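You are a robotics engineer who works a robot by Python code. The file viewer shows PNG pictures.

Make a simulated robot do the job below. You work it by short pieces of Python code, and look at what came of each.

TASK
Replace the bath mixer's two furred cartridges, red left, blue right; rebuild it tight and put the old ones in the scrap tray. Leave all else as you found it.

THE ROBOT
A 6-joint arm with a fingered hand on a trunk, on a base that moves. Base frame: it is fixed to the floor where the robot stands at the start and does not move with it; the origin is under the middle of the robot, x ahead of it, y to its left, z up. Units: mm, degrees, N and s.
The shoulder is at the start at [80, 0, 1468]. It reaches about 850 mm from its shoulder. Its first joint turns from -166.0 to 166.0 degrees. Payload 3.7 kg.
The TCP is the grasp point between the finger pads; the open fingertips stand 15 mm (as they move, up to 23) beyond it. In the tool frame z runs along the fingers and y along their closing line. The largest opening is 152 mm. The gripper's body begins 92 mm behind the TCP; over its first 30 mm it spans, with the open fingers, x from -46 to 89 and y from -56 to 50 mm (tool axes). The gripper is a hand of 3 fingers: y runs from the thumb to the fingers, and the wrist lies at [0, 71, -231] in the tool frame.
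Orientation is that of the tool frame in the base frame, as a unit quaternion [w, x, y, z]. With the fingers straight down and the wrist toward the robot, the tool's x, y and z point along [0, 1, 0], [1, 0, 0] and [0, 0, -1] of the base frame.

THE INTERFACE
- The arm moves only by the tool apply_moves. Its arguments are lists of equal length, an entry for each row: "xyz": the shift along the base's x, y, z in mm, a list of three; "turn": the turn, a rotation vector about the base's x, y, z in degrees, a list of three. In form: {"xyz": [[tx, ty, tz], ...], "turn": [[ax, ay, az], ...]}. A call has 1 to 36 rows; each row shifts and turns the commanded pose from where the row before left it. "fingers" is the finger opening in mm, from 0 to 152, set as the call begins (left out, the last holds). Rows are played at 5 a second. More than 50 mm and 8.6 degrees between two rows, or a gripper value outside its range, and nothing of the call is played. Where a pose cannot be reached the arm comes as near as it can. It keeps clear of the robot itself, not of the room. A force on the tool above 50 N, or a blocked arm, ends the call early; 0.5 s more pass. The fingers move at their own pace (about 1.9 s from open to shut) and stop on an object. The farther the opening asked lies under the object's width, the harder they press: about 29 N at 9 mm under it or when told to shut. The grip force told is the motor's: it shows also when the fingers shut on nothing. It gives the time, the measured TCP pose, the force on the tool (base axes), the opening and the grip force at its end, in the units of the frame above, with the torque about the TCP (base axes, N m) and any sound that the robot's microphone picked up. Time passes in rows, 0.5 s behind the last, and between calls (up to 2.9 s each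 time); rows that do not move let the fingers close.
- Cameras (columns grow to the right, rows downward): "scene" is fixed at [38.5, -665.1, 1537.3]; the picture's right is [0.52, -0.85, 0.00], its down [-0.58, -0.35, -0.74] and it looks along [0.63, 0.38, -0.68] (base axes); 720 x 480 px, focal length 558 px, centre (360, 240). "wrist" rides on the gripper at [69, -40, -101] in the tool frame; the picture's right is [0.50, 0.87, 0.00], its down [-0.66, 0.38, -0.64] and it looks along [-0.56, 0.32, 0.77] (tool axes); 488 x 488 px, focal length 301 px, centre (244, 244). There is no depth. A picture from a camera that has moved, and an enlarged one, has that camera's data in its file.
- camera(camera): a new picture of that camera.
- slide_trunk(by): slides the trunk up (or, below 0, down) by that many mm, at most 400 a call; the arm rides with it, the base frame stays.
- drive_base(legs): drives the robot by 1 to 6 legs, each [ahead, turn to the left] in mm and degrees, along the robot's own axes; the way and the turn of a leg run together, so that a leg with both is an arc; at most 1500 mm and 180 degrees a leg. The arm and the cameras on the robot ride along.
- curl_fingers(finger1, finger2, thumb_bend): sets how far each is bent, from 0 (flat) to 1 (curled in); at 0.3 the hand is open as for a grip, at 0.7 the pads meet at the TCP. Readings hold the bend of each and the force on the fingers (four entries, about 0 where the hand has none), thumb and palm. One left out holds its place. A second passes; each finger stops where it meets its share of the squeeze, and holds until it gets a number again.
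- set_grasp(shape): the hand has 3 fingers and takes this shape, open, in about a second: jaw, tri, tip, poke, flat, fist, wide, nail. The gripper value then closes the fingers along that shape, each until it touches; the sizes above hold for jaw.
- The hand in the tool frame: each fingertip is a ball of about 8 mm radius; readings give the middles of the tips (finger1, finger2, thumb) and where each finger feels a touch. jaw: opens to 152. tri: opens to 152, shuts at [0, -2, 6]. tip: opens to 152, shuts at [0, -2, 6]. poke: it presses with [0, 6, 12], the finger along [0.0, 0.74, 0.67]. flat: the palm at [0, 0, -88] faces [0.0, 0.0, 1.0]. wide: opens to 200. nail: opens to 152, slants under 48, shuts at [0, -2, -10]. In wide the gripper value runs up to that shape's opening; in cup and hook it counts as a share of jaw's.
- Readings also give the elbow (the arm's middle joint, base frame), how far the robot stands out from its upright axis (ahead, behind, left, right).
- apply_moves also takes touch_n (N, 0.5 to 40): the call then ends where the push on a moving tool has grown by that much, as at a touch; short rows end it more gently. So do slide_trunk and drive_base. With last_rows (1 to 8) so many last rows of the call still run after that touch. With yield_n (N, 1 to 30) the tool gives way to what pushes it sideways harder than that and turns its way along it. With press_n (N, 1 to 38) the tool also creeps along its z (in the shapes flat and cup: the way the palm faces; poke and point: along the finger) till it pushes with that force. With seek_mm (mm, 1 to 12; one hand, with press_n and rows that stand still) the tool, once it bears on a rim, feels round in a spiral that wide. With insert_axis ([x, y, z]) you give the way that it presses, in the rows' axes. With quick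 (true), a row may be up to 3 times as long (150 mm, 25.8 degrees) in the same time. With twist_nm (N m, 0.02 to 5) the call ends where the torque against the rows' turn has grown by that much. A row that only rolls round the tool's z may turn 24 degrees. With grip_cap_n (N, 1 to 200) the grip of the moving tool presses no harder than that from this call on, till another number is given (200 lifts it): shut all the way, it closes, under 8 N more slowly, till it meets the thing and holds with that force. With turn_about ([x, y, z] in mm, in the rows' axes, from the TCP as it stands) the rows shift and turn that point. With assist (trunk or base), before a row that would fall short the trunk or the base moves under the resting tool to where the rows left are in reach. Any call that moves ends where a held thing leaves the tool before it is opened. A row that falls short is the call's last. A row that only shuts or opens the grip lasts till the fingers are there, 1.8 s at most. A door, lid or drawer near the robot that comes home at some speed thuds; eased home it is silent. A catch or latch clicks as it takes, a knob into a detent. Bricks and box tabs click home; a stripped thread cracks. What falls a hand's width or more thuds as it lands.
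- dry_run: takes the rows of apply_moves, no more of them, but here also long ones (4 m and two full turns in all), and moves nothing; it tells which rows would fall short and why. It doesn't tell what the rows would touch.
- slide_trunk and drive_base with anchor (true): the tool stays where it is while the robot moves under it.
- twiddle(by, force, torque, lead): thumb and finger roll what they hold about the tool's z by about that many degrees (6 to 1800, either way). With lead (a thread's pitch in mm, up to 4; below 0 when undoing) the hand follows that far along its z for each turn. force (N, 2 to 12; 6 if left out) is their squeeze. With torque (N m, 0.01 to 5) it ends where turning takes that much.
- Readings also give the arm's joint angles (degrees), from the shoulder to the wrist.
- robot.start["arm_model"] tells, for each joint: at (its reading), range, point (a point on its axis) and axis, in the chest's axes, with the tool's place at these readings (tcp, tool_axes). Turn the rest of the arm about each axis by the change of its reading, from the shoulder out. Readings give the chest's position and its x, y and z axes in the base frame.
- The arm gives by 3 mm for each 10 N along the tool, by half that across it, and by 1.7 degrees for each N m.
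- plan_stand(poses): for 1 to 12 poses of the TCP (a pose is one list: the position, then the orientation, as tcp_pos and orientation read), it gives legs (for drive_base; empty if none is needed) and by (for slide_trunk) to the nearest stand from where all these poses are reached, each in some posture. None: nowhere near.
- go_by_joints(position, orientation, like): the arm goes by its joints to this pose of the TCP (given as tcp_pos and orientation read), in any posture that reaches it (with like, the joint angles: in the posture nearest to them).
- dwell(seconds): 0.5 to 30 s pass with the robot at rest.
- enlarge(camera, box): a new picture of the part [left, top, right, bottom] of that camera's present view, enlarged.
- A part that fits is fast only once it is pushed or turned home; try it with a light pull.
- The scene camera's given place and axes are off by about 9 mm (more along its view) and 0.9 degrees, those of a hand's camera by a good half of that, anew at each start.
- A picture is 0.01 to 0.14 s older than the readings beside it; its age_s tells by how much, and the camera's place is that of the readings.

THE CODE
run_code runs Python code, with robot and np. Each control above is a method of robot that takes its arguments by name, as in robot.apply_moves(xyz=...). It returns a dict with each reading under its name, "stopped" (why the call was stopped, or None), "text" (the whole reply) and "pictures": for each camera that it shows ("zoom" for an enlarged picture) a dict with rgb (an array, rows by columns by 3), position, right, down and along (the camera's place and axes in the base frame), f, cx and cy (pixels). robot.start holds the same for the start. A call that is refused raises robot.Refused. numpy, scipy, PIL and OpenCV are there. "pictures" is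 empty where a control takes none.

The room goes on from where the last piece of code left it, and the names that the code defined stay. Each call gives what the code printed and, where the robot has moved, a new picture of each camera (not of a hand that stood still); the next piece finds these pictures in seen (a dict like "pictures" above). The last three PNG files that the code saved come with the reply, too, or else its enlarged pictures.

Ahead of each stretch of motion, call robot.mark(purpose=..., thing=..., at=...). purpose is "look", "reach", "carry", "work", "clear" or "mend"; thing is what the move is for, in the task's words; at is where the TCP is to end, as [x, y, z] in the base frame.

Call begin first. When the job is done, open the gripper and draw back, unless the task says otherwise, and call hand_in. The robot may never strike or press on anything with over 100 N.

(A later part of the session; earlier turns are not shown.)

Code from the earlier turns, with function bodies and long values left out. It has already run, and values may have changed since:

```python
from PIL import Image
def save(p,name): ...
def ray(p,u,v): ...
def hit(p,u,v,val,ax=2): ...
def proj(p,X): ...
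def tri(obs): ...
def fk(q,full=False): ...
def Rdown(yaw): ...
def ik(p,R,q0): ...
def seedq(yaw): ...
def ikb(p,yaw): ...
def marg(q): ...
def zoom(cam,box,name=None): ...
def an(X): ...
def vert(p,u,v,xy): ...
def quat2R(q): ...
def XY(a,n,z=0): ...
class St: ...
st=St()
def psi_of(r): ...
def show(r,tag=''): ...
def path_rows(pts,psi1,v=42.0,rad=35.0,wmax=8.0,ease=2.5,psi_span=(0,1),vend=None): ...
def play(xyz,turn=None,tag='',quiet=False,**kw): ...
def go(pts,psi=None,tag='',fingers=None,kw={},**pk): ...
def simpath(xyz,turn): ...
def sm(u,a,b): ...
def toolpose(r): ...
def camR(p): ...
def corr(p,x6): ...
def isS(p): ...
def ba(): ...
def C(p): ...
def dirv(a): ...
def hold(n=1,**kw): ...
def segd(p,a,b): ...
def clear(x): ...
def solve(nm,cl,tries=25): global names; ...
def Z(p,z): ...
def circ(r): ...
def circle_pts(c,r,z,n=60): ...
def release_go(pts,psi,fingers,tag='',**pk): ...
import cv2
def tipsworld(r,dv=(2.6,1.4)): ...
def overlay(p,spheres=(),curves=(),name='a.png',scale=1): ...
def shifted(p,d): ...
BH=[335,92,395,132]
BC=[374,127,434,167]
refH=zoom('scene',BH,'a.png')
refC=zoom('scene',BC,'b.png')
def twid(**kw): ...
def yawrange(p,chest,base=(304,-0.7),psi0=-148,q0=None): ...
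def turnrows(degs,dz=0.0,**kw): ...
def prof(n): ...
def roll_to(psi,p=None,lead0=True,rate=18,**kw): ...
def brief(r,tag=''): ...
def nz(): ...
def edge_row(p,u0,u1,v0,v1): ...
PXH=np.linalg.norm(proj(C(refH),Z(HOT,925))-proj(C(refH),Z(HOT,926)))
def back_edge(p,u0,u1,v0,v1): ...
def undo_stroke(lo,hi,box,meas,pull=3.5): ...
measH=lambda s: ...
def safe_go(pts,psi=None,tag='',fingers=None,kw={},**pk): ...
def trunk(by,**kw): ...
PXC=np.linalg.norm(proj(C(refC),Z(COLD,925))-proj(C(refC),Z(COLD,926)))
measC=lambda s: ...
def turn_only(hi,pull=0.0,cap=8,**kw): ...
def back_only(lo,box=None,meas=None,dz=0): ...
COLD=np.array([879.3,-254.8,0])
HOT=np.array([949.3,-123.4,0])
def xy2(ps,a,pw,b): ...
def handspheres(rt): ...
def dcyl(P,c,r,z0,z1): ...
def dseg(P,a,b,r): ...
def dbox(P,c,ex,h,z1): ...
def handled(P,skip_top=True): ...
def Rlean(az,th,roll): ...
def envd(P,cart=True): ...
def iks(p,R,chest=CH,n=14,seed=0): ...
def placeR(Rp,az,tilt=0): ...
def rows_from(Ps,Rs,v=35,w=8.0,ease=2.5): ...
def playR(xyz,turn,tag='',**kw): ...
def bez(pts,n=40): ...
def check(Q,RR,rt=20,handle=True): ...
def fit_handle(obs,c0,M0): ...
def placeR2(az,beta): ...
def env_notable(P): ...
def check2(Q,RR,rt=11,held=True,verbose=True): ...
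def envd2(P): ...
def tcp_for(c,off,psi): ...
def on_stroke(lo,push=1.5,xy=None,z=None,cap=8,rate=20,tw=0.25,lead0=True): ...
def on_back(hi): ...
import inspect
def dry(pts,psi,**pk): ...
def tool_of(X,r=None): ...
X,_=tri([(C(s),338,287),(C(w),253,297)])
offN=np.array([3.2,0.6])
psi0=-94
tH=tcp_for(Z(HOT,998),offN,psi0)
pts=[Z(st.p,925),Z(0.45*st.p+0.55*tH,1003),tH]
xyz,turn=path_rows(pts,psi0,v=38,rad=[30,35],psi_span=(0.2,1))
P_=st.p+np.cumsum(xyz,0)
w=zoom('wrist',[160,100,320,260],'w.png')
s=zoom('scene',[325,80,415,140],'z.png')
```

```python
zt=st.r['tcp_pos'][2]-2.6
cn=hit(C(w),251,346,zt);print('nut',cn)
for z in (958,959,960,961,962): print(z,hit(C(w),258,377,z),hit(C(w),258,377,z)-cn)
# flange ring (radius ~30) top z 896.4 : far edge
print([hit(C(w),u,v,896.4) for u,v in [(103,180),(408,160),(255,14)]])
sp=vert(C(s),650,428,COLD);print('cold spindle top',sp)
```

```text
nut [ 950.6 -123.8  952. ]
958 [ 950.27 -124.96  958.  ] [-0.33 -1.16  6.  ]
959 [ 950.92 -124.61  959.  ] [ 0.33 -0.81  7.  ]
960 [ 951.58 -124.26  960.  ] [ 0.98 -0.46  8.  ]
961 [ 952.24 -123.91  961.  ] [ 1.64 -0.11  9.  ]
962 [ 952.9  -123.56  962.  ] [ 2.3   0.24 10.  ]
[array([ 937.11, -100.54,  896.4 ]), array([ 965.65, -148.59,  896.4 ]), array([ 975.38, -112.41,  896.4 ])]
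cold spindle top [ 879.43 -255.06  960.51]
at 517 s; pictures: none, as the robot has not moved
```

```python
rows=[[0.5,-0.2,-3],[0.5,-0.1,-4],[0,0,-3],[0,0,-3]]+[[0,0,-1.2]]*10
r=play(rows,None,'lower nut',touch_n=3)
s=zoom('scene',BH,'z.png');w=zoom('wrist',[160,100,320,260],'w.png')
print(measH(s))
```

```text
lower nut t 520.1 stop stopped in row 14: the force on the tool changed by as much as was asked; the commanded pose now lies on the row's line, as far along as the tool got | tcp [947.3, -123.6, 933.6] cmd [ 947.3 -123.6  933.6] psi -93.2 tilt [-0.35 -0.1 ] | F [-0.4, 0.1, 0.9] M [0.03, 0.01, -0.02] | w 39.7 g 8.5
     finger forces: [9.2, 5.4, 0.1, 0.1, 8.1, 0.0]
     fingertips: [[27.4, 15.8, 6.3], [-20.2, 12.5, 6.8], [-0.2, -27.1, 5.8]]
     touch: [[22.9, 12.3, 6.4], [-15.1, 9.9, 6.1], [1.6, -21.1, 6.2]]
     joints allow a turn about the tool's z of: [90.0, 0.0]
     stopped in row 14: the force on the tool changed by as much as was asked; the commanded pose now lies on the row's line, as far along as the tool got
8.102693710192757
at 520 s; pictures: scene, wrist, z.png, w.png
```

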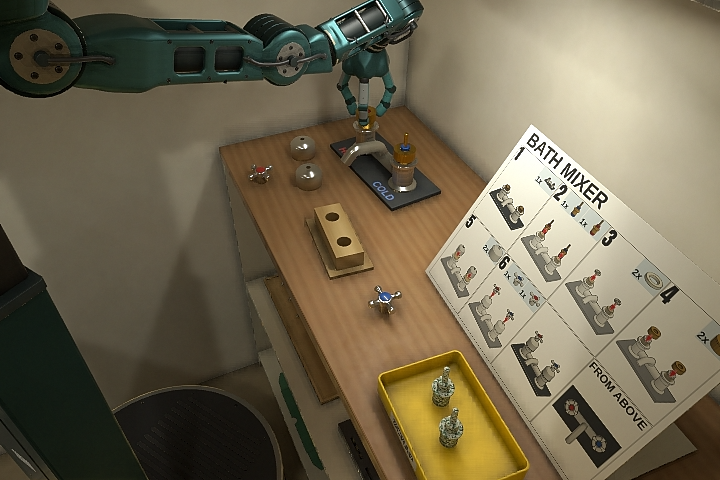

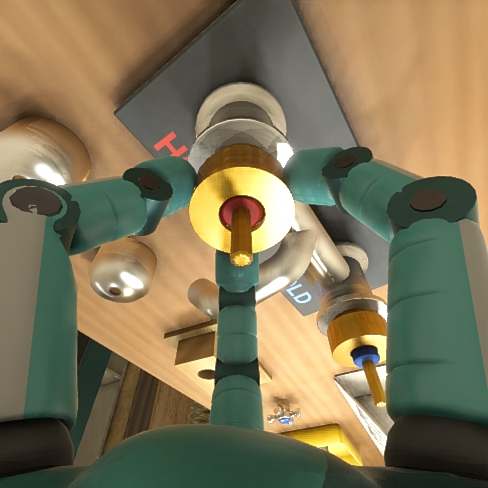

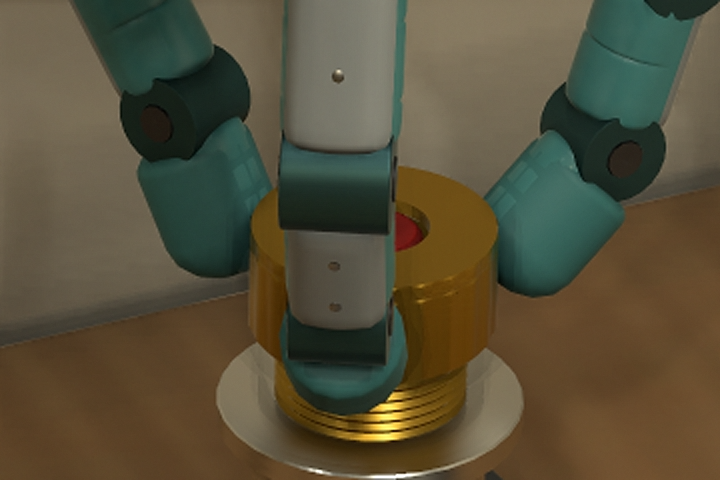

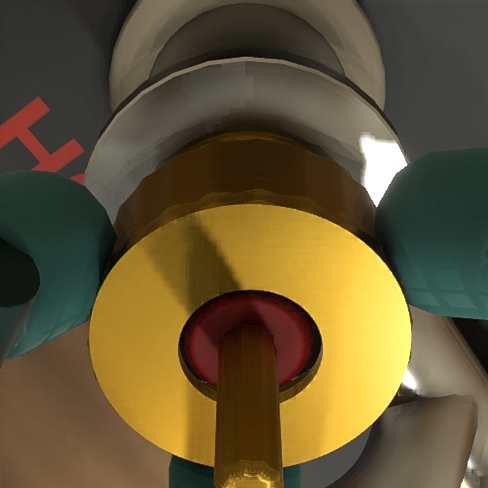

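```python
robot.mark(purpose='work',thing='hot nut',at=[949.5,-123.8,922])
off=np.array([2.9,0.8]);c=st.p+Rdown(st.psi)@np.r_[off,0];print('axis',c)
LO=-181;HI=-91
w_=prof(7);u=np.cumsum(w_);ps=st.psi+u*(LO-st.psi)
P_=np.array([tcp_for(Z(c,933.6-2.6*min(1,2.5*uu)-0.5*uu),off,p_) for uu,p_ in zip(u,ps)])
xyz=np.diff(np.vstack([st.p,P_]),axis=0);turn=np.outer(w_,[0,0,LO-st.psi])
r=play(xyz,turn,quiet=True,twist_nm=0.25);brief(r,'first');print(r['joint angles'],r['chest position'])
s=zoom('scene',BH,'z.png');print(measH(s))
```

```text
axis [ 950.15 -124.56  933.6 ]
first t 522.0 tcp [951.3, -119.5, 932.6] psi 178.9 F [-0.1, 2.4, 2.7] Mz 0.06 w 39.8 g 9.0 c [ 4.1 -0.1] []
[13.7, 46.8, 0.0, 77.0, 8.6, -84.0, 169.9] [303.1, 0.9, 1255.6]
7.589547560156196
at 522 s; pictures: scene, wrist, z.png
```

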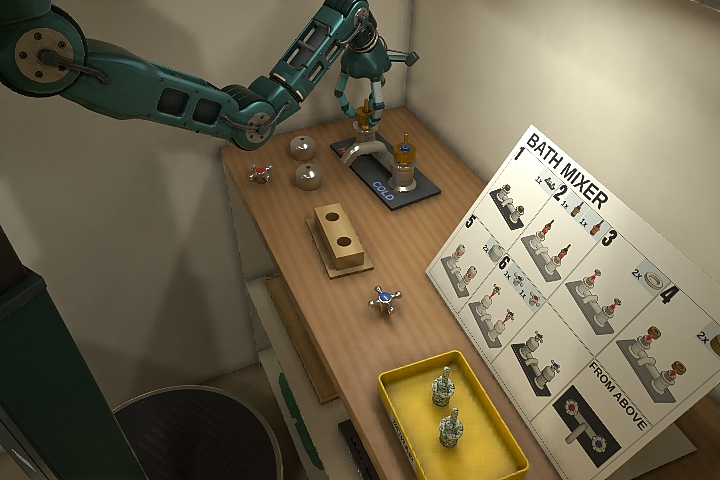

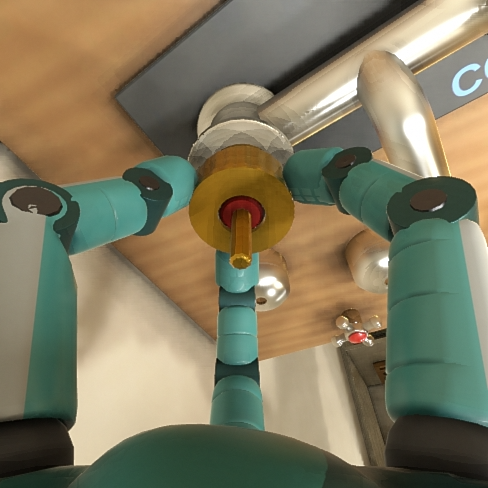

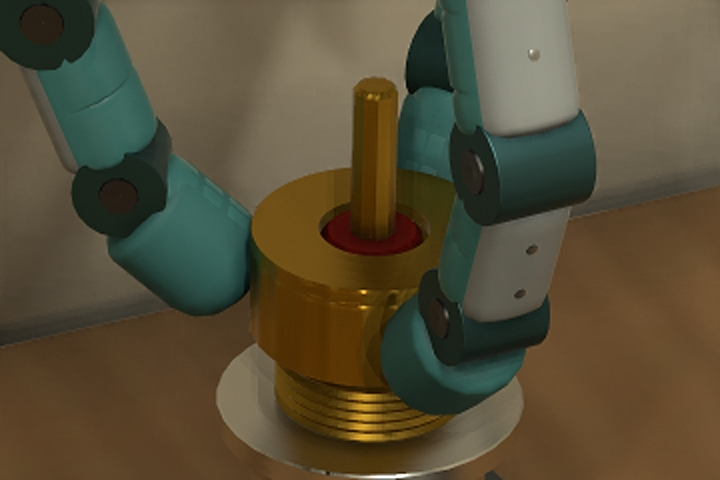

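```python
nut=dict(rise=7.6,z0=922.0,xy=np.array([950.0,-123.6]))
def cycle(n,minrise=0.55):
    for i in range(n):
        r=on_back(HI)
        if r['stopped']: print(r['text']);break
        m=measH(zoom('scene',BH));print('  rise seen %.2f  expected %.2f'%(m,nut['rise']))
        if abs(m-nut['rise'])<0.6: nut['rise']=0.5*(m+nut['rise'])
        if nut['rise']<minrise: break
        r=on_stroke(LO)
        if r['stopped']: break
cycle(4)
s=zoom('scene',BH,'z.png')
```

```text
rise seen 7.56  expected 7.60
on t 528.0 tcp [951.0, -121.4, 928.6] psi 178.5 F [2.7, 0.6, 1.5] Mz 0.05 w 39.7 g 8.2 c [ 2. -0.] []
  rise seen 7.08  expected 7.11
on t 533.5 tcp [950.9, -122.5, 928.6] psi 178.5 F [4.0, -2.6, -0.2] Mz 0.01 w 38.3 g 7.9 c [0.9 1.1] []
  rise seen 6.60  expected 6.62
on t 539.6 tcp [952.8, -121.6, 927.9] psi 178.6 F [3.4, -1.9, -0.1] Mz 0.04 w 37.9 g 7.8 c [1.5 0.9] []
  rise seen 6.11  expected 6.13
on t 544.8 tcp [951.2, -122.2, 928.7] psi 178.9 F [2.2, -1.9, 0.8] Mz 0.07 w 37.8 g 8.1 c [1.1 1.2] []
at 545 s; pictures: scene, wrist, z.png
```

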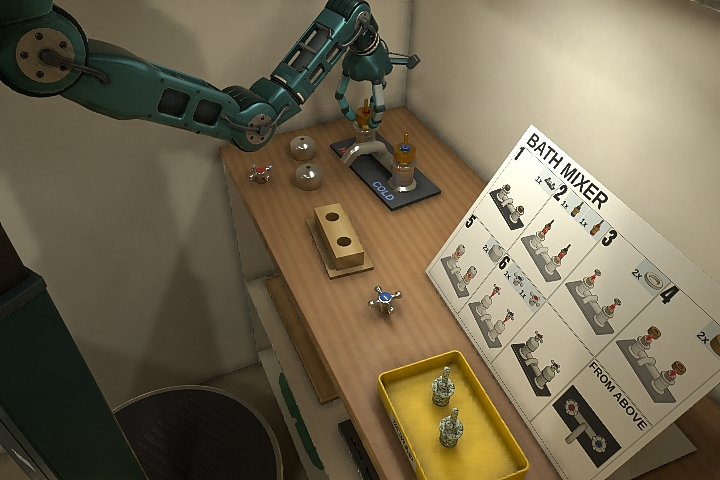

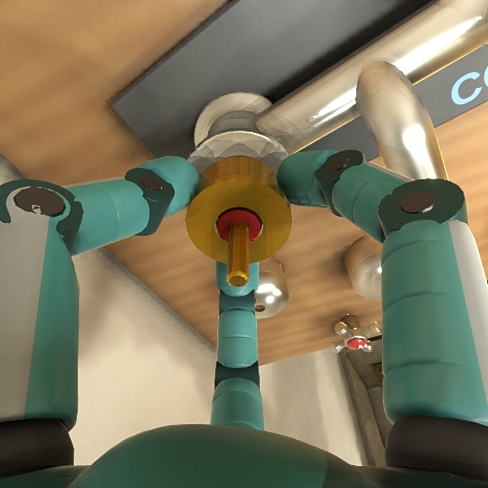

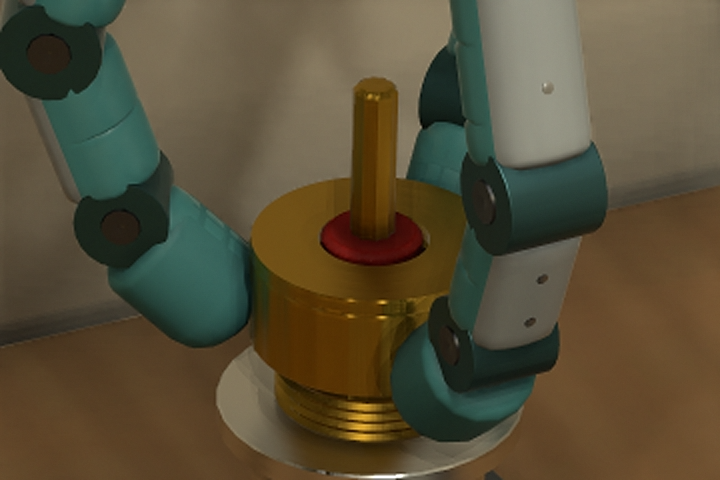

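```python
nut['xy']=np.array([950.3,-123.9])
cycle(14,minrise=0.62)
s=zoom('scene',BH,'z.png');print(nut,st.psi)
```

```text
rise seen 5.47  expected 5.65
on t 550.1 tcp [952.9, -123.2, 927.5] psi 178.7 F [1.5, -1.2, 1.3] Mz 0.05 w 38.6 g 7.7 c [ 0.7 -0.2] []
  rise seen 5.07  expected 5.08
on t 555.5 tcp [950.1, -121.9, 926.7] psi 178.5 F [3.8, 0.0, 0.6] Mz 0.01 w 39.0 g 7.9 c [1.8 0.4] []
  rise seen 4.53  expected 4.60
on t 561.0 tcp [952.1, -123.3, 927.7] psi 178.9 F [2.9, -1.3, 2.3] Mz 0.05 w 37.6 g 8.2 c [0.3 0.6] []
  rise seen 4.11  expected 4.09
on t 566.5 tcp [952.2, -122.8, 927.1] psi 178.6 F [4.0, 1.1, -0.1] Mz 0.07 w 37.3 g 7.9 c [1.2 0.7] []
  rise seen 3.45  expected 3.63
on t 571.7 tcp [951.6, -122.8, 924.6] psi 178.7 F [2.0, -0.7, 1.7] Mz 0.05 w 39.1 g 7.9 c [0.9 0.4] []
  rise seen 3.09  expected 3.06
on t 576.9 tcp [951.0, -122.3, 924.7] psi 178.5 F [2.9, 0.7, 1.1] Mz 0.05 w 39.2 g 8.0 c [0.7 0.5] []
  rise seen 2.56  expected 2.60
on t 582.1 tcp [953.4, -122.2, 925.0] psi 178.8 F [2.9, -1.6, -0.4] Mz 0.07 w 37.1 g 8.3 c [1.4 0.9] []
  rise seen 2.09  expected 2.10
on t 587.7 tcp [951.6, -122.5, 923.2] psi 178.5 F [4.0, -2.9, 1.0] Mz 0.06 w 39.3 g 7.5 c [0.5 1.6] []
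  rise seen 1.54  expected 1.62
on t 593.8 tcp [950.4, -122.8, 924.2] psi 178.7 F [3.8, -0.7, 1.4] Mz 0.04 w 40.9 g 7.6 c [1.2 0.8] []
  rise seen 1.09  expected 1.11
on t 598.8 tcp [952.1, -123.2, 924.2] psi 178.7 F [3.9, -0.1, 0.6] Mz 0.03 w 39.4 g 7.9 c [0.9 1.3] []
  rise seen 0.62  expected 0.62
on t 604.0 tcp [951.2, -122.8, 922.5] psi 178.7 F [3.6, -1.4, 0.1] Mz 0.06 w 39.6 g 7.6 c [1.6 1.2] []
  rise seen 0.01  expected 0.15
{'rise': np.float64(0.0784169389976091), 'z0': 922.0, 'xy': array([ 950.3, -123.9])} -90.99999999999999
at 607 s; pictures: scene, wrist, z.png
```

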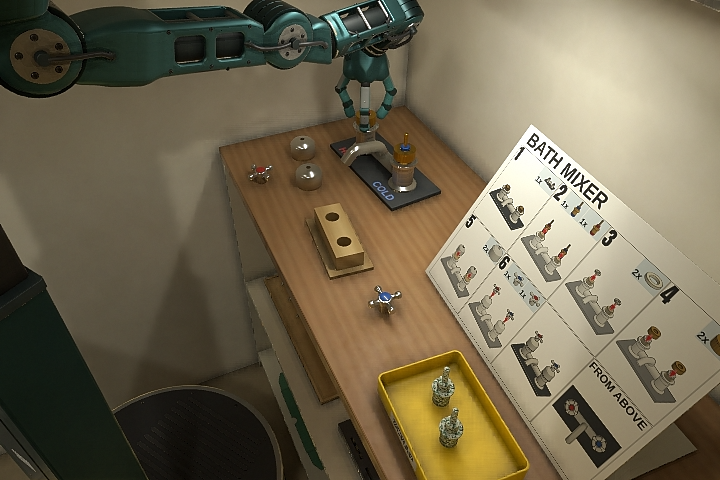

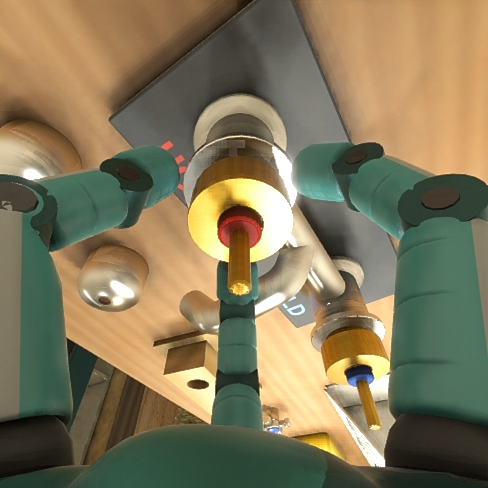

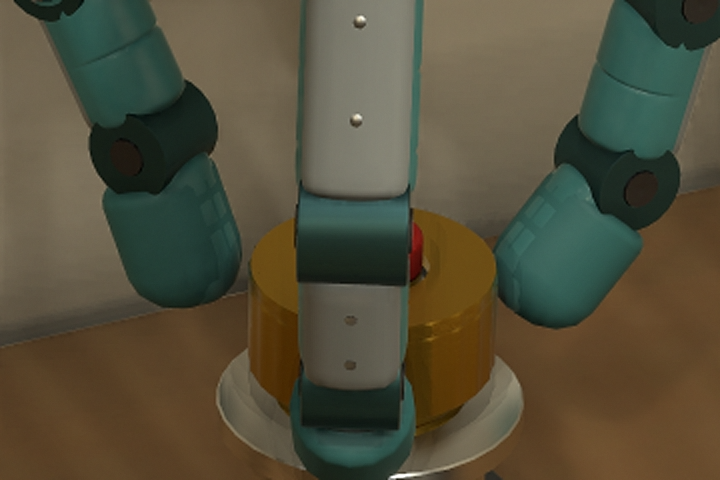

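```python
r=hold(3,fingers=0,grip_cap_n=20,quiet=True);brief(r,'grip')
r=turnrows([-3.0]*29,dz=1.9,twist_nm=0.22,quiet=True,tag='tighten H');brief(r,'tighten')
s=zoom('scene',BH,'z.png');print(measH(s),st.psi)
```

```text
grip t 608.4 tcp [949.4, -122.5, 922.8] psi -91.0 F [0.7, -0.7, 0.3] Mz 0.07 w 39.1 g 20.3 c [0.9 0.9] []
tighten t 613.8 tcp [952.0, -122.6, 922.9] psi -145.7 F [3.0, 0.4, 0.6] Mz 0.11 w 39.2 g 20.1 c [1.2 0.7] ['stopped in row 19: the torque grew by the amount asked; the commanded pose is now the measured one']
-0.15287184905364112 -145.69329171538396
at 614 s; pictures: scene, wrist, z.png
```

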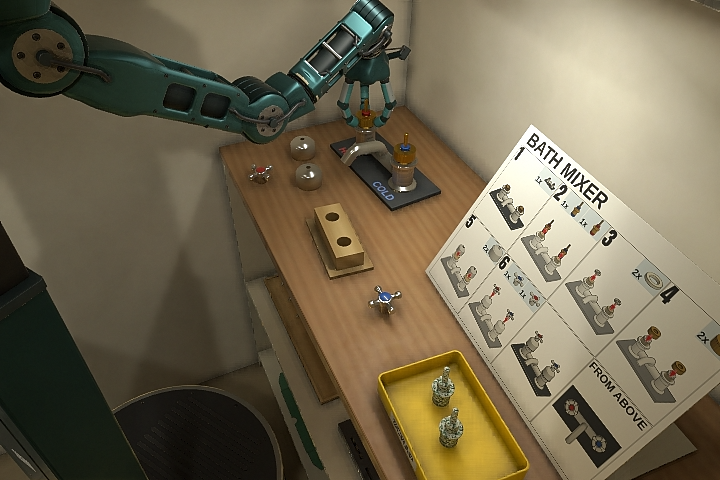

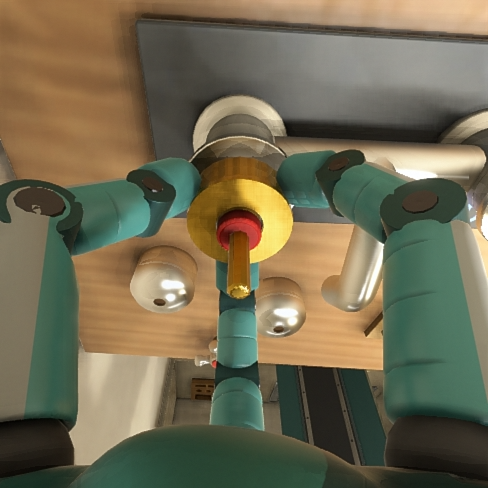

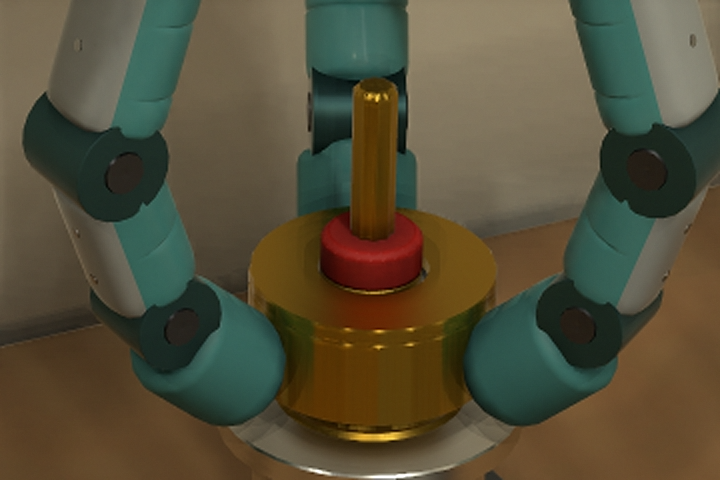

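```python
s0=s
r=turnrows([-1.0]*4+[0,0],twist_nm=0.3,quiet=True,tag='nip H');brief(r,'nip')
s=zoom('scene',BH);print(measH(s),st.psi)
a=s0['rgb'][270:450,240:510];b=s['rgb'][270:450,240:510]
Image.fromarray(np.clip(cv2.resize(np.vstack([a,b]),None,fx=2.5,fy=2.5,interpolation=cv2.INTER_CUBIC).astype(float)*1.6,0,255).astype(np.uint8)).save('a.png')
```

```text
nip t 616.3 tcp [952.1, -122.7, 922.8] psi -149.3 F [2.8, 0.7, 0.8] Mz 0.36 w 39.2 g 19.6 c [1.2 0.7] []
-0.1973602260635051 -149.69329171538396
at 616 s; pictures: scene, wrist, a.png
```

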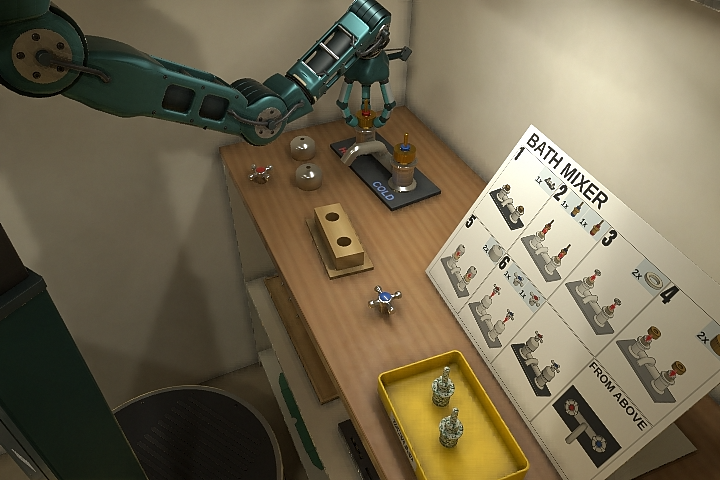

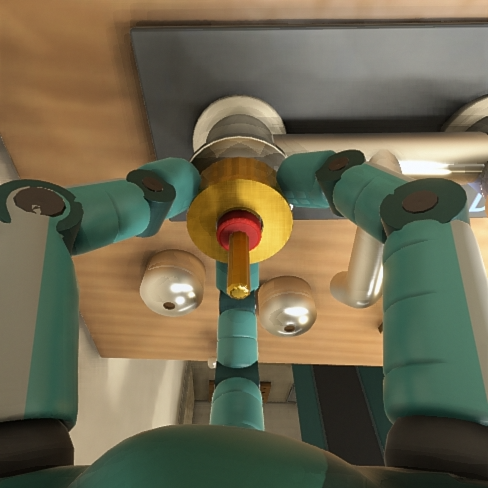

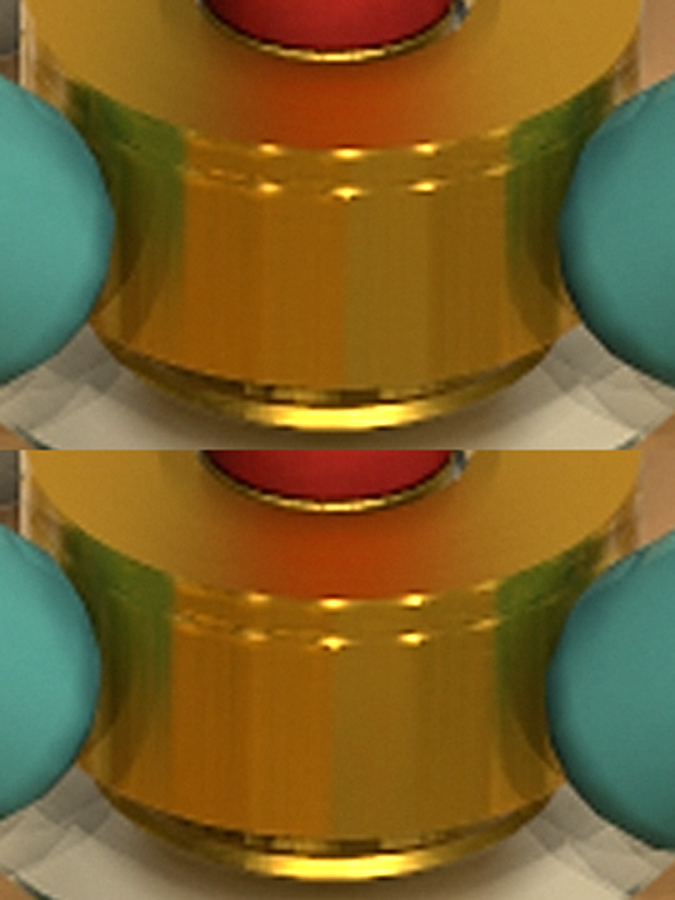

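```python
for i,(tag,r) in list(enumerate(st.log))[20:125]:
    if tag or r['stopped']:
        print(i,tag,r['t'],r['tcp_pos'],'psi %.0f'%psi_of(r),'F',r['wrist_force'],'Mz',r['moment'][2],'w',r['gripper_width'],'g',r['grip_force'],'ch',r['chest position'][2],(r['stopped'] or '')[:50],[l for l in r['text'].split('\n') if l.startswith('heard')])
```

```text
20 carry shroud 46.6 [870.5, -15.2, 858.4] psi -148 F [0.6, 0.2, -1.0] Mz -0.03 w 49.1 g 12.2 ch 1402.5  []
21 touch down 48.8 [870.2, -12.9, 846.8] psi -148 F [0.6, 0.4, 0.1] Mz 0.02 w 48.9 g 12.4 ch 1402.5 stopped in row 8: the force on the tool changed by []
22 release 50.0 [870.1, -12.9, 846.8] psi -148 F [-0.2, -0.4, -0.7] Mz 0.0 w 68.1 g 0.0 ch 1402.5  []
23 to hot nut 52.9 [950.3, -125.3, 919.7] psi -148 F [0.4, -0.4, -0.3] Mz 0.02 w 68.2 g 0.1 ch 1402.5  []
24 twiddle 56.3 [949.8, -124.9, 919.2] psi -148 F [-1.1, -0.4, 0.4] Mz 0.02 w 42.0 g 8.0 ch 1402.5 the wrist has no room to roll []
25 crack 59.0 [948.8, -124.5, 918.3] psi -133 F [-3.7, -1.2, 0.3] Mz -0.03 w 41.3 g 19.8 ch 1402.5  []
26 wind back 61.9 [948.8, -122.2, 920.4] psi -178 F [-0.5, 0.1, 0.1] Mz 0.01 w 56.7 g 0.0 ch 1402.5  []
27 twiddle 68.0 [948.7, -123.3, 920.4] psi -138 F [-2.3, -0.7, -0.2] Mz -0.08 w 40.7 g 7.4 ch 1353.3 the arm has no room for the strokes []
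43 light pull 105.2 [950.6, -123.2, 926.5] psi -115 F [2.4, -0.7, -4.6] Mz 0.01 w 36.3 g 8.2 ch 1353.7 stopped in row 4: the force on the tool changed by []
76 carry nut 192.8 [813.1, 26.5, 854.7] psi -148 F [-1.2, -0.4, -1.2] Mz -0.01 w 41.1 g 7.5 ch 1353.1  []
77 touch down 195.1 [812.4, 28.3, 845.8] psi -148 F [0.5, 0.0, -0.3] Mz 0.0 w 41.0 g 8.0 ch 1353.1 stopped in row 9: the force on the tool changed by []
78 release 196.4 [812.5, 28.3, 846.1] psi -148 F [-0.1, 1.2, 0.8] Mz -0.03 w 59.9 g 0.0 ch 1353.1  []
79 to cold nut 199.4 [879.0, -254.6, 974.5] psi 167 F [0.4, 1.0, 0.9] Mz 0.01 w 55.6 g 0.0 ch 1353.1  []
80 trunk 200.7 [880.2, -255.7, 921.9] psi 167 F [-0.5, 0.1, -0.4] Mz 0.02 w 55.6 g 0.0 ch 1298.6  []
110 trunk 282.1 [879.8, -254.4, 1016.7] psi -94 F [0.4, -0.2, -0.2] Mz 0.02 w 37.7 g 7.8 ch 1383.7  []
111 carry nut 286.6 [696.2, -87.9, 847.7] psi -152 F [0.1, 0.7, -0.6] Mz -0.03 w 37.7 g 8.1 ch 1383.7  []
112 touch down 287.9 [697.7, -87.5, 844.7] psi -152 F [-0.3, -0.5, -0.1] Mz 0.0 w 38.1 g 8.8 ch 1383.7 stopped in row 4: the force on the tool changed by []
113 release 289.2 [694.9, -87.9, 846.1] psi -152 F [0.0, -0.3, 0.7] Mz 0.02 w 54.8 g 0.0 ch 1383.7  []
114 to washer 292.3 [878.0, -255.2, 933.0] psi -148 F [0.0, -0.4, -0.3] Mz -0.01 w 54.1 g 0.1 ch 1383.7  []
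115 grip washer 294.0 [878.5, -254.7, 933.4] psi -148 F [0.3, -0.1, 0.6] Mz 0.0 w 25.7 g 4.1 ch 1383.7  []
116 lift 295.4 [877.8, -254.1, 944.8] psi -148 F [0.7, 0.2, -1.3] Mz 0.02 w 20.7 g 3.3 ch 1383.7 stopped in row 3: the held thing left the tool; th []
117 down again 298.0 [878.4, -257.4, 928.8] psi -148 F [-0.2, -0.2, 0.0] Mz 0.01 w 43.0 g 0.1 ch 1383.7  []
118 grip washer 299.4 [878.3, -257.2, 929.2] psi -148 F [-0.1, -0.1, 0.1] Mz -0.04 w 27.5 g 3.9 ch 1383.7  []
119 lift 300.6 [878.3, -257.6, 941.8] psi -148 F [-0.7, 0.6, -0.1] Mz -0.03 w 26.2 g 4.7 ch 1383.7  []
120 carry washer 304.1 [688.4, -212.5, 899.6] psi -168 F [-0.2, -0.1, 0.7] Mz -0.02 w 27.3 g 4.2 ch 1383.7  []
121 lower washer 306.3 [689.6, -212.9, 887.5] psi -168 F [-0.4, 0.6, 0.7] Mz 0.01 w 28.0 g 4.8 ch 1383.7 stopped in row 7: the force on the tool changed by []
122 release 307.6 [689.6, -212.9, 887.7] psi -168 F [-0.2, 0.0, -0.3] Mz 0.01 w 43.3 g 0.1 ch 1383.7  []
123 to washer 310.8 [949.2, -124.0, 928.4] psi -148 F [0.3, 0.4, 0.0] Mz 0.02 w 43.7 g 0.1 ch 1383.7  []
124 settle 311.2 [949.7, -124.7, 927.8] psi -148 F [-0.5, 0.2, -0.4] Mz 0.03 w 43.7 g 0.1 ch 1383.7  []
at 616 s; pictures: none, as the robot has not moved
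```

```python
robot.mark(purpose='clear',thing='hot nut',at=[951,-123,995])
r=hold(3,fingers=72,quiet=True);brief(r,'release')
print('hot rise',measH(zoom('scene',BH)))
r=trunk(72)
SH=np.array([870.0,-10.8])
robot.mark(purpose='reach',thing='hot shroud',at=[870,-10.8,848])
r=safe_go([Z(0.3*st.p[:2]+0.7*SH,975),Z(SH,935),Z(SH,893)],-148,'to hot shroud',v=36,rad=[30,20])
s=zoom('scene',[260,115,350,175],'z.png')
```

```text
release t 618.0 tcp [951.1, -123.7, 923.1] psi -149.8 F [-0.9, -0.7, -0.3] Mz -0.01 w 71.6 g 0.1 c [-0.2 -0.2] []
hot rise -0.02282249040400731
trunk t 619.5 stop None | tcp [950.5, -121.9, 995.4] cmd [ 952.  -122.6  994.9] psi -149.8 tilt [0.11 0.2 ] | F [0.0, 0.7, 0.7] M [-0.02, 0.0, 0.03] | w 71.7 g 0.1
     finger forces: [0.0, 0.1, 0.0, 0.0, 0.0, 0.0]
     fingertips: [[37.5, 21.5, 5.5], [-37.8, 21.8, 5.4], [0.2, -43.8, 6.3]]
   chest [304.2, 0.1, 1327.3] [17.4, 49.5, 0.0, 68.6, 28.5, -88.6, 139.4]
to hot shroud t 621.5 stop None | tcp [869.7, -9.7, 892.0] cmd [870.  -10.8 893. ] psi -148.4 tilt [-0.04  0.16] | F [-1.3, 0.5, -0.6] M [0.0, 0.04, 0.02] | w 71.7 g 0.1
     finger forces: [0.0, 0.0, 0.0, 0.0, 0.0, 0.1]
     fingertips: [[37.5, 21.5, 5.5], [-37.8, 21.8, 5.4], [0.2, -43.8, 6.3]]
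     joints allow a turn about the tool's z of: [20.0, -70.0]
at 622 s; pictures: scene, wrist, z.png
```

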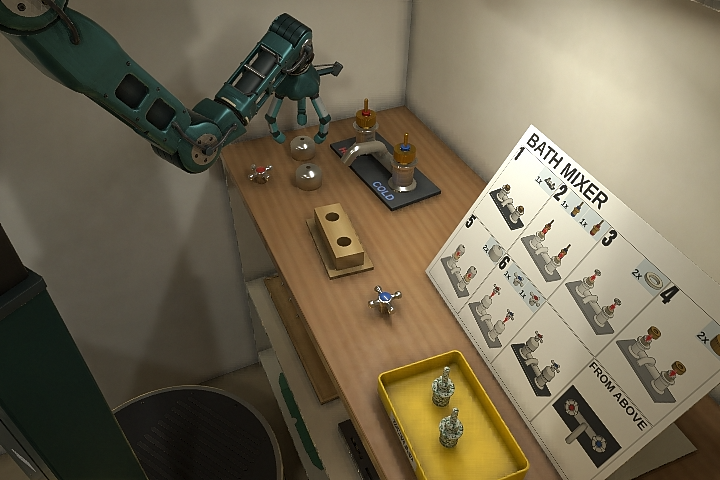

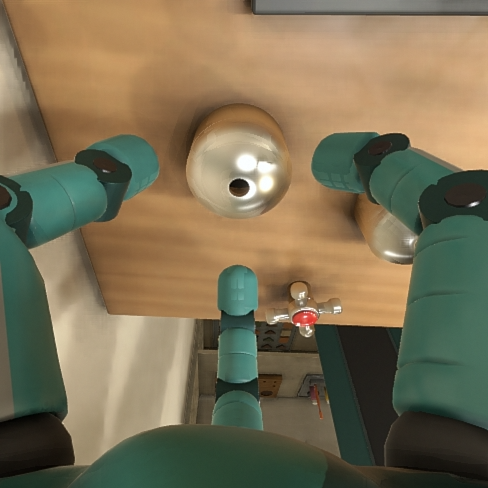

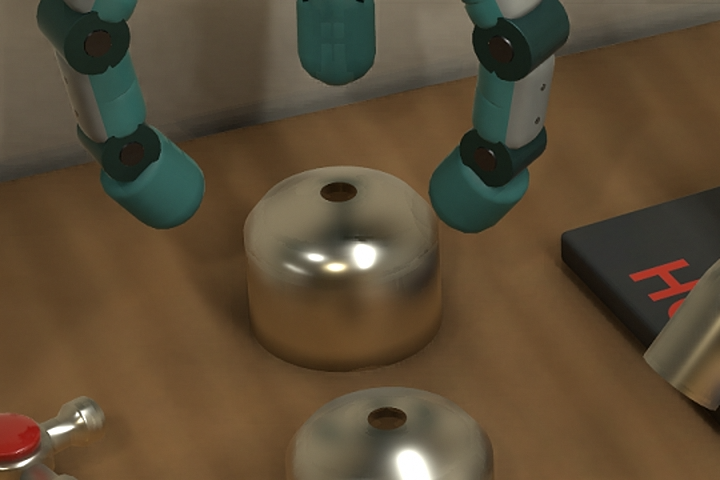

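```python
w=seen['wrist']
X,res=tri([(C(s),338.5,191.5),(C(w),239,187)]);print('sH top',X,res)
aH=zoom('scene',BH);aC=zoom('scene',BC);print(measH(aH),measC(aC))
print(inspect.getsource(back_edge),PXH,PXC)
Image.fromarray(np.vstack([np.hstack([refH['rgb'][:,200:560],aH['rgb'][:,200:560]]),np.hstack([refC['rgb'][:,200:560],aC['rgb'][:,200:560]])])).save('a.png')
```

```text
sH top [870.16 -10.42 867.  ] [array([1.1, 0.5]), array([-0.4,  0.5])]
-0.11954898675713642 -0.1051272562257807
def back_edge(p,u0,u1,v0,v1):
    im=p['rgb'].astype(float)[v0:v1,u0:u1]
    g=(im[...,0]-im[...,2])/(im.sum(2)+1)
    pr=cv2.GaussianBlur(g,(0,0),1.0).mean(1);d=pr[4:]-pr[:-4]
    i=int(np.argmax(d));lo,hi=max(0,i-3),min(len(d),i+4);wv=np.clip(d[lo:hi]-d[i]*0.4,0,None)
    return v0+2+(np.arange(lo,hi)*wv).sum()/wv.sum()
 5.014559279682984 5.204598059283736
at 622 s; pictures: a.png
```

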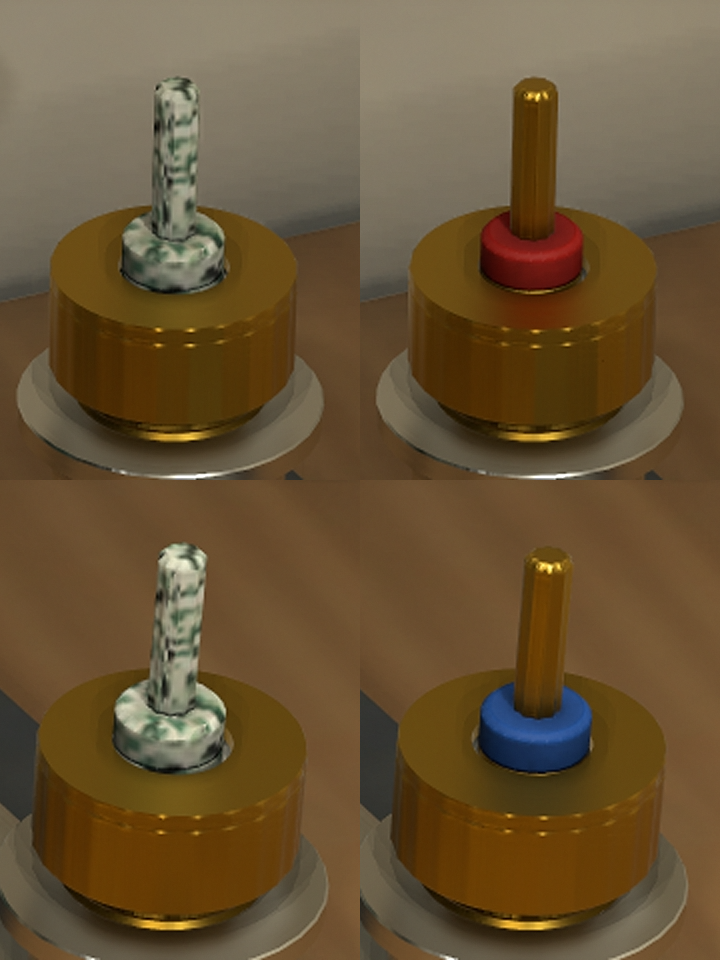

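```python
r=safe_go([[870.3,-11.2,847.0]],-148,'down',v=16,kw=dict(quiet=True));brief(r)
r=hold(5,fingers=0,grip_cap_n=12,quiet=True);brief(r,'grip');print(r['fingertips'],r['finger forces'])
w=zoom('wrist',[160,120,320,280],'w.png');s=zoom('scene',[272,125,332,165],'z.png')
```

```text
t 622.8 tcp [869.0, -10.4, 847.0] psi -148.4 F [-0.7, 0.0, -0.1] Mz -0.03 w 71.7 g 0.1 c [-0.2 -0.2] []
grip t 625.2 tcp [869.0, -10.4, 847.1] psi -148.4 F [-0.5, -0.5, -0.6] Mz -0.02 w 49.5 g 11.9 c [ 2.6 -1.4] []
[[28.5, 16.8, 6.2], [-24.9, 14.3, 5.9], [-0.4, -32.9, 4.8]] [9.9, 9.6, 0.0, 0.1, 10.0, 0.0]
at 625 s; pictures: scene, wrist, w.png, z.png
```

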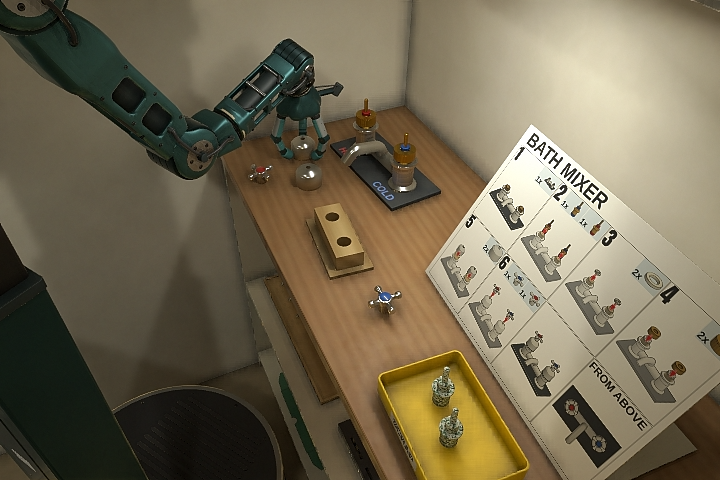

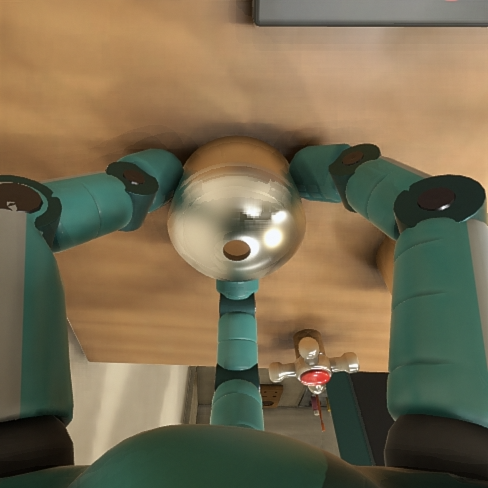

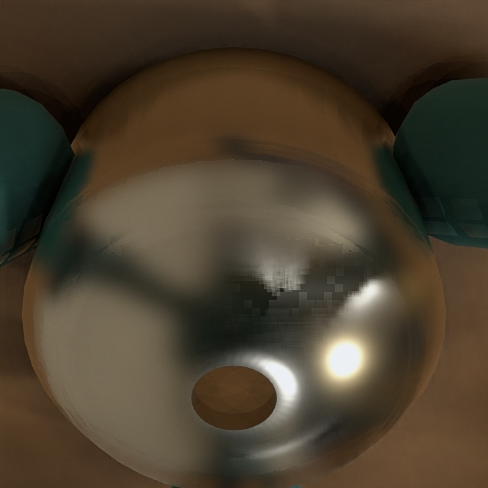

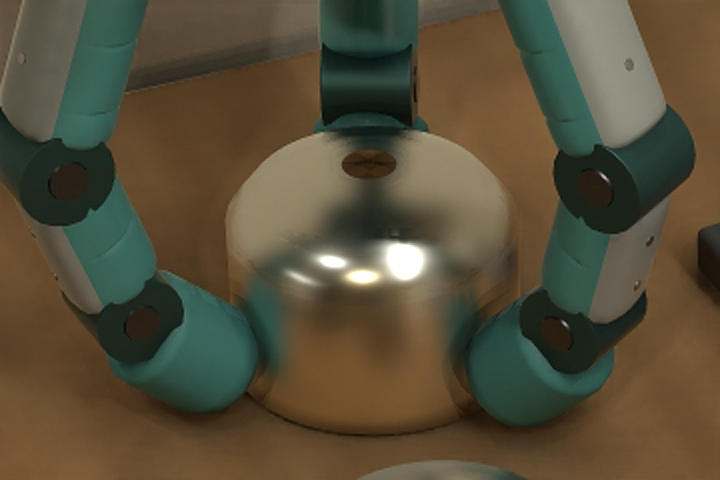

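```python
X,res=tri([(C(s),369,163),(C(w),234,398)]);holeT=tool_of(X);print(X,res,holeT)
offS=0.7*holeT[:2]+0.3*circ(st.r)[0]
HOTr=np.array([950.2,-123.8])
tH=tcp_for(Z(HOTr,992),offS,-148);print(offS,tH)
pts=[Z(st.p,945),Z(0.42*st.p+0.58*tH,1003),tH]
xyz,turn=path_rows(pts,-148,v=34,rad=[30,30])
P_=st.p+np.cumsum(xyz,0);print(np.c_[P_.round(),np.linalg.norm(P_[:,:2]-HOT[:2],axis=1).round()])
robot.mark(purpose='carry',thing='hot shroud',at=[float(tH[0]),float(tH[1]),919])
r=safe_go(pts,-148,'carry shroud',v=34,rad=[30,30])
w=zoom('wrist',[150,70,330,290],'w.png');s=zoom('scene',[325,65,415,125],'z.png')
```

```text
[871.53 -10.41 867.22] [array([0.7, 0.5]), array([-0.8,  1. ])] [  1.28  -2.17 -20.12]
[ 1.67 -1.94] [ 947.67 -123.41  992.  ]
[[ 870.  -11.  857.  137.]
 [ 870.  -11.  885.  137.]
 [ 870.  -11.  919.  137.]
 [ 878.  -22.  949.  124.]
 [ 892.  -42.  973.  100.]
 [ 908.  -66.  990.   71.]
 [ 927.  -93.  998.   38.]
 [ 942. -115.  994.   11.]
 [ 948. -123.  992.    2.]]
carry shroud t 627.5 stop None | tcp [946.8, -122.6, 991.4] cmd [ 947.67 -123.41  992.  ] psi -148.4 tilt [-0.04  0.16] | F [-0.6, -0.1, -0.5] M [0.0, 0.0, 0.03] | w 49.5 g 11.9
     finger forces: [10.7, 9.5, 0.1, 0.0, 10.5, 0.0]
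     fingertips: [[28.5, 16.8, 6.2], [-24.9, 14.3, 5.9], [-0.4, -32.9, 4.8]]
     touch: [[25.4, 12.6, 6.0], [-20.2, 11.5, 6.3], [0.4, -27.5, 5.3]]
     joints allow a turn about the tool's z of: [30.0, -60.0]
at 627 s; pictures: scene, wrist, w.png, z.png
```

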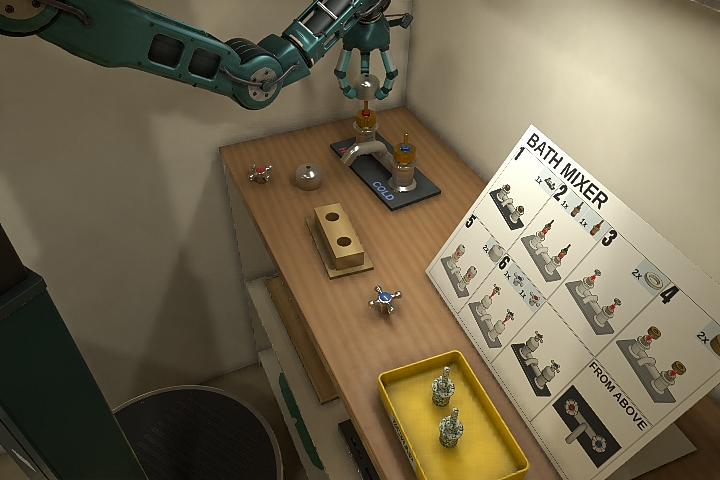

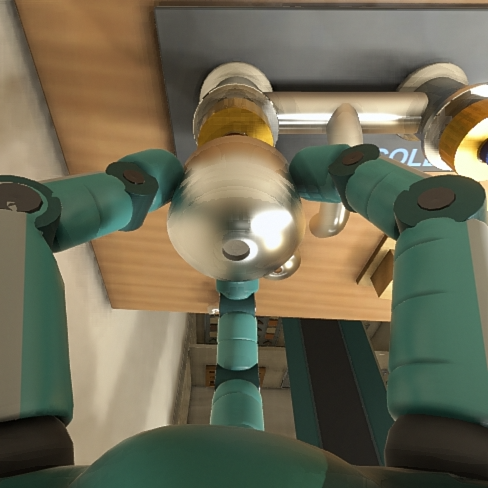

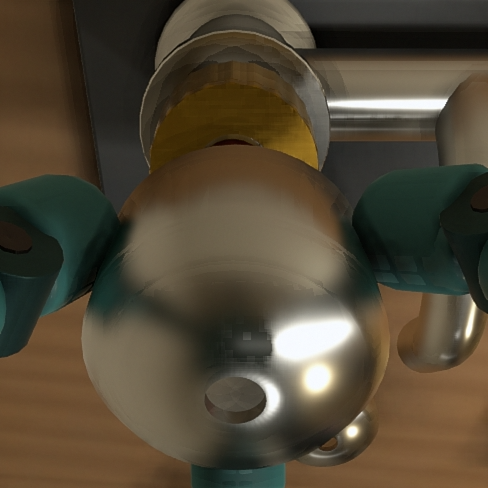

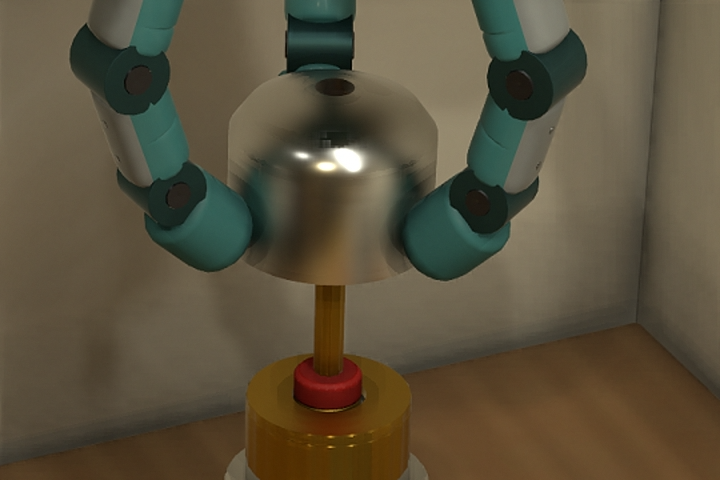

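```python
h=xy2(s,(335,87),w,(235.3,399));sp=xy2(s,(328.5,375),w,(234.8,145));print(h,sp,sp-h)
print(xy2(s,(331,280),w,(234.8,145)))
```

```text
[ 948.01 -123.25] [ 949.74 -122.6 ] [1.74 0.65]
[ 949.73 -122.59]
at 627 s; pictures: none, as the robot has not moved
```

```python
r=safe_go([st.p+[1.3,0.5,-44]],-148,'lower',v=12,kw=dict(quiet=True,touch_n=4));brief(r)
w=zoom('wrist',[150,70,330,290],'w.png');s=zoom('scene',[330,85,402,145],'z.png')
```

```text
t 629.9 tcp [947.5, -121.8, 947.8] psi -148.4 F [0.5, 0.1, -0.6] Mz 0.02 w 49.6 g 12.1 c [ 2.6 -1.1] []
at 630 s; pictures: scene, wrist, w.png, z.png
```

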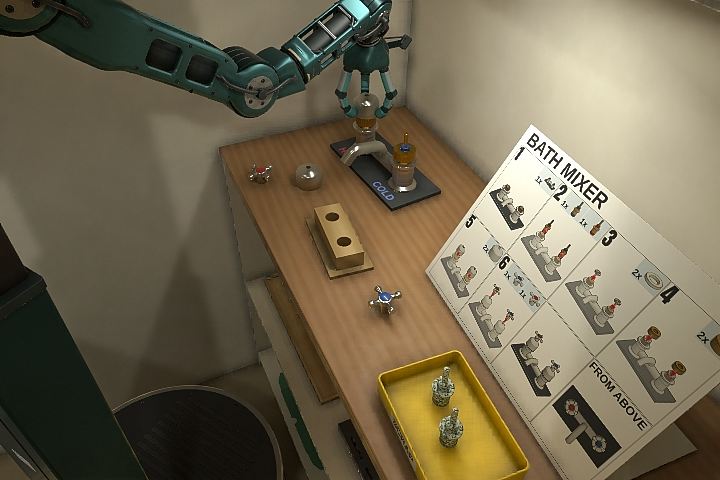

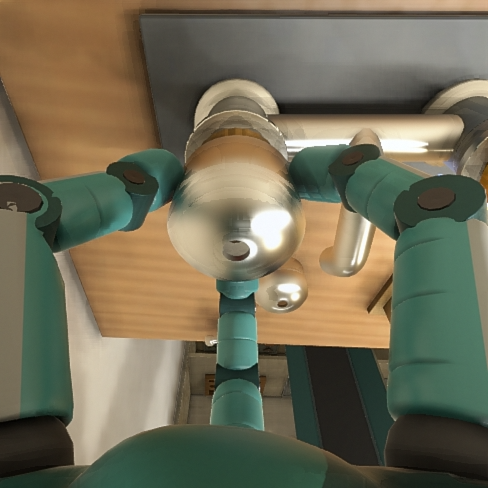

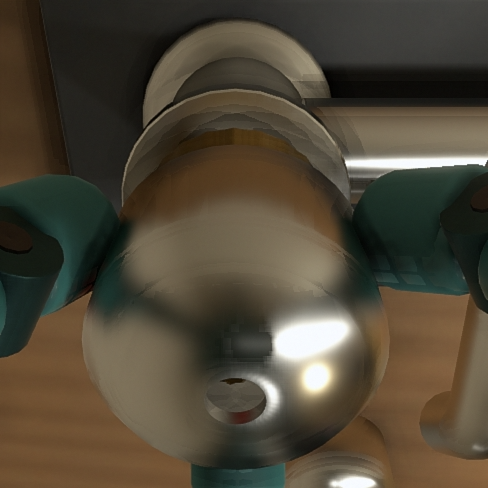

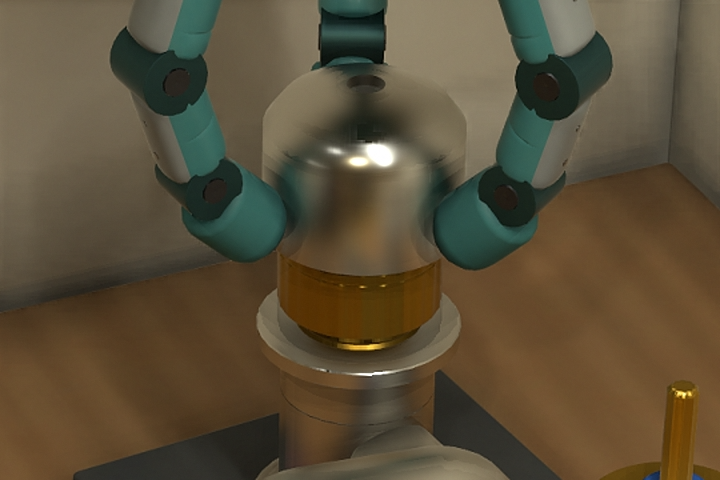

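```python
rows=[[0,0,-2]]*5+[[0,0,-3.5]]*3+[[0,0,-1.5]]*9
r=play(rows,None,'shroud down',touch_n=6)
w=zoom('wrist',[150,70,330,320],'w.png');s=zoom('scene',[330,85,402,145],'z.png')
```

```text
shroud down t 633.9 stop stopped in row 17: the force on the tool changed by as much as was asked; the commanded pose now lies on the row's line, as far along as the tool got | tcp [947.4, -121.6, 919.1] cmd [ 947.4 -121.6  919.1] psi -148.4 tilt [0.11 0.2 ] | F [0.2, 2.4, 0.9] M [0.07, -0.02, -0.01] | w 49.6 g 12.0
     finger forces: [11.3, 8.9, 0.1, 0.0, 11.9, 0.0]
     fingertips: [[28.5, 16.8, 6.2], [-24.9, 14.3, 5.9], [-0.1, -32.5, 5.9]]
     touch: [[24.8, 14.2, 6.3], [-20.5, 12.2, 5.6], [0.3, -27.9, 6.4]]
     joints allow a turn about the tool's z of: [30.0, -40.0]
     heard: snap
     stopped in row 17: the force on the tool changed by as much as was asked; the commanded pose now lies on the row's line, as far along as the tool got
at 634 s; pictures: scene, wrist, w.png, z.png
```

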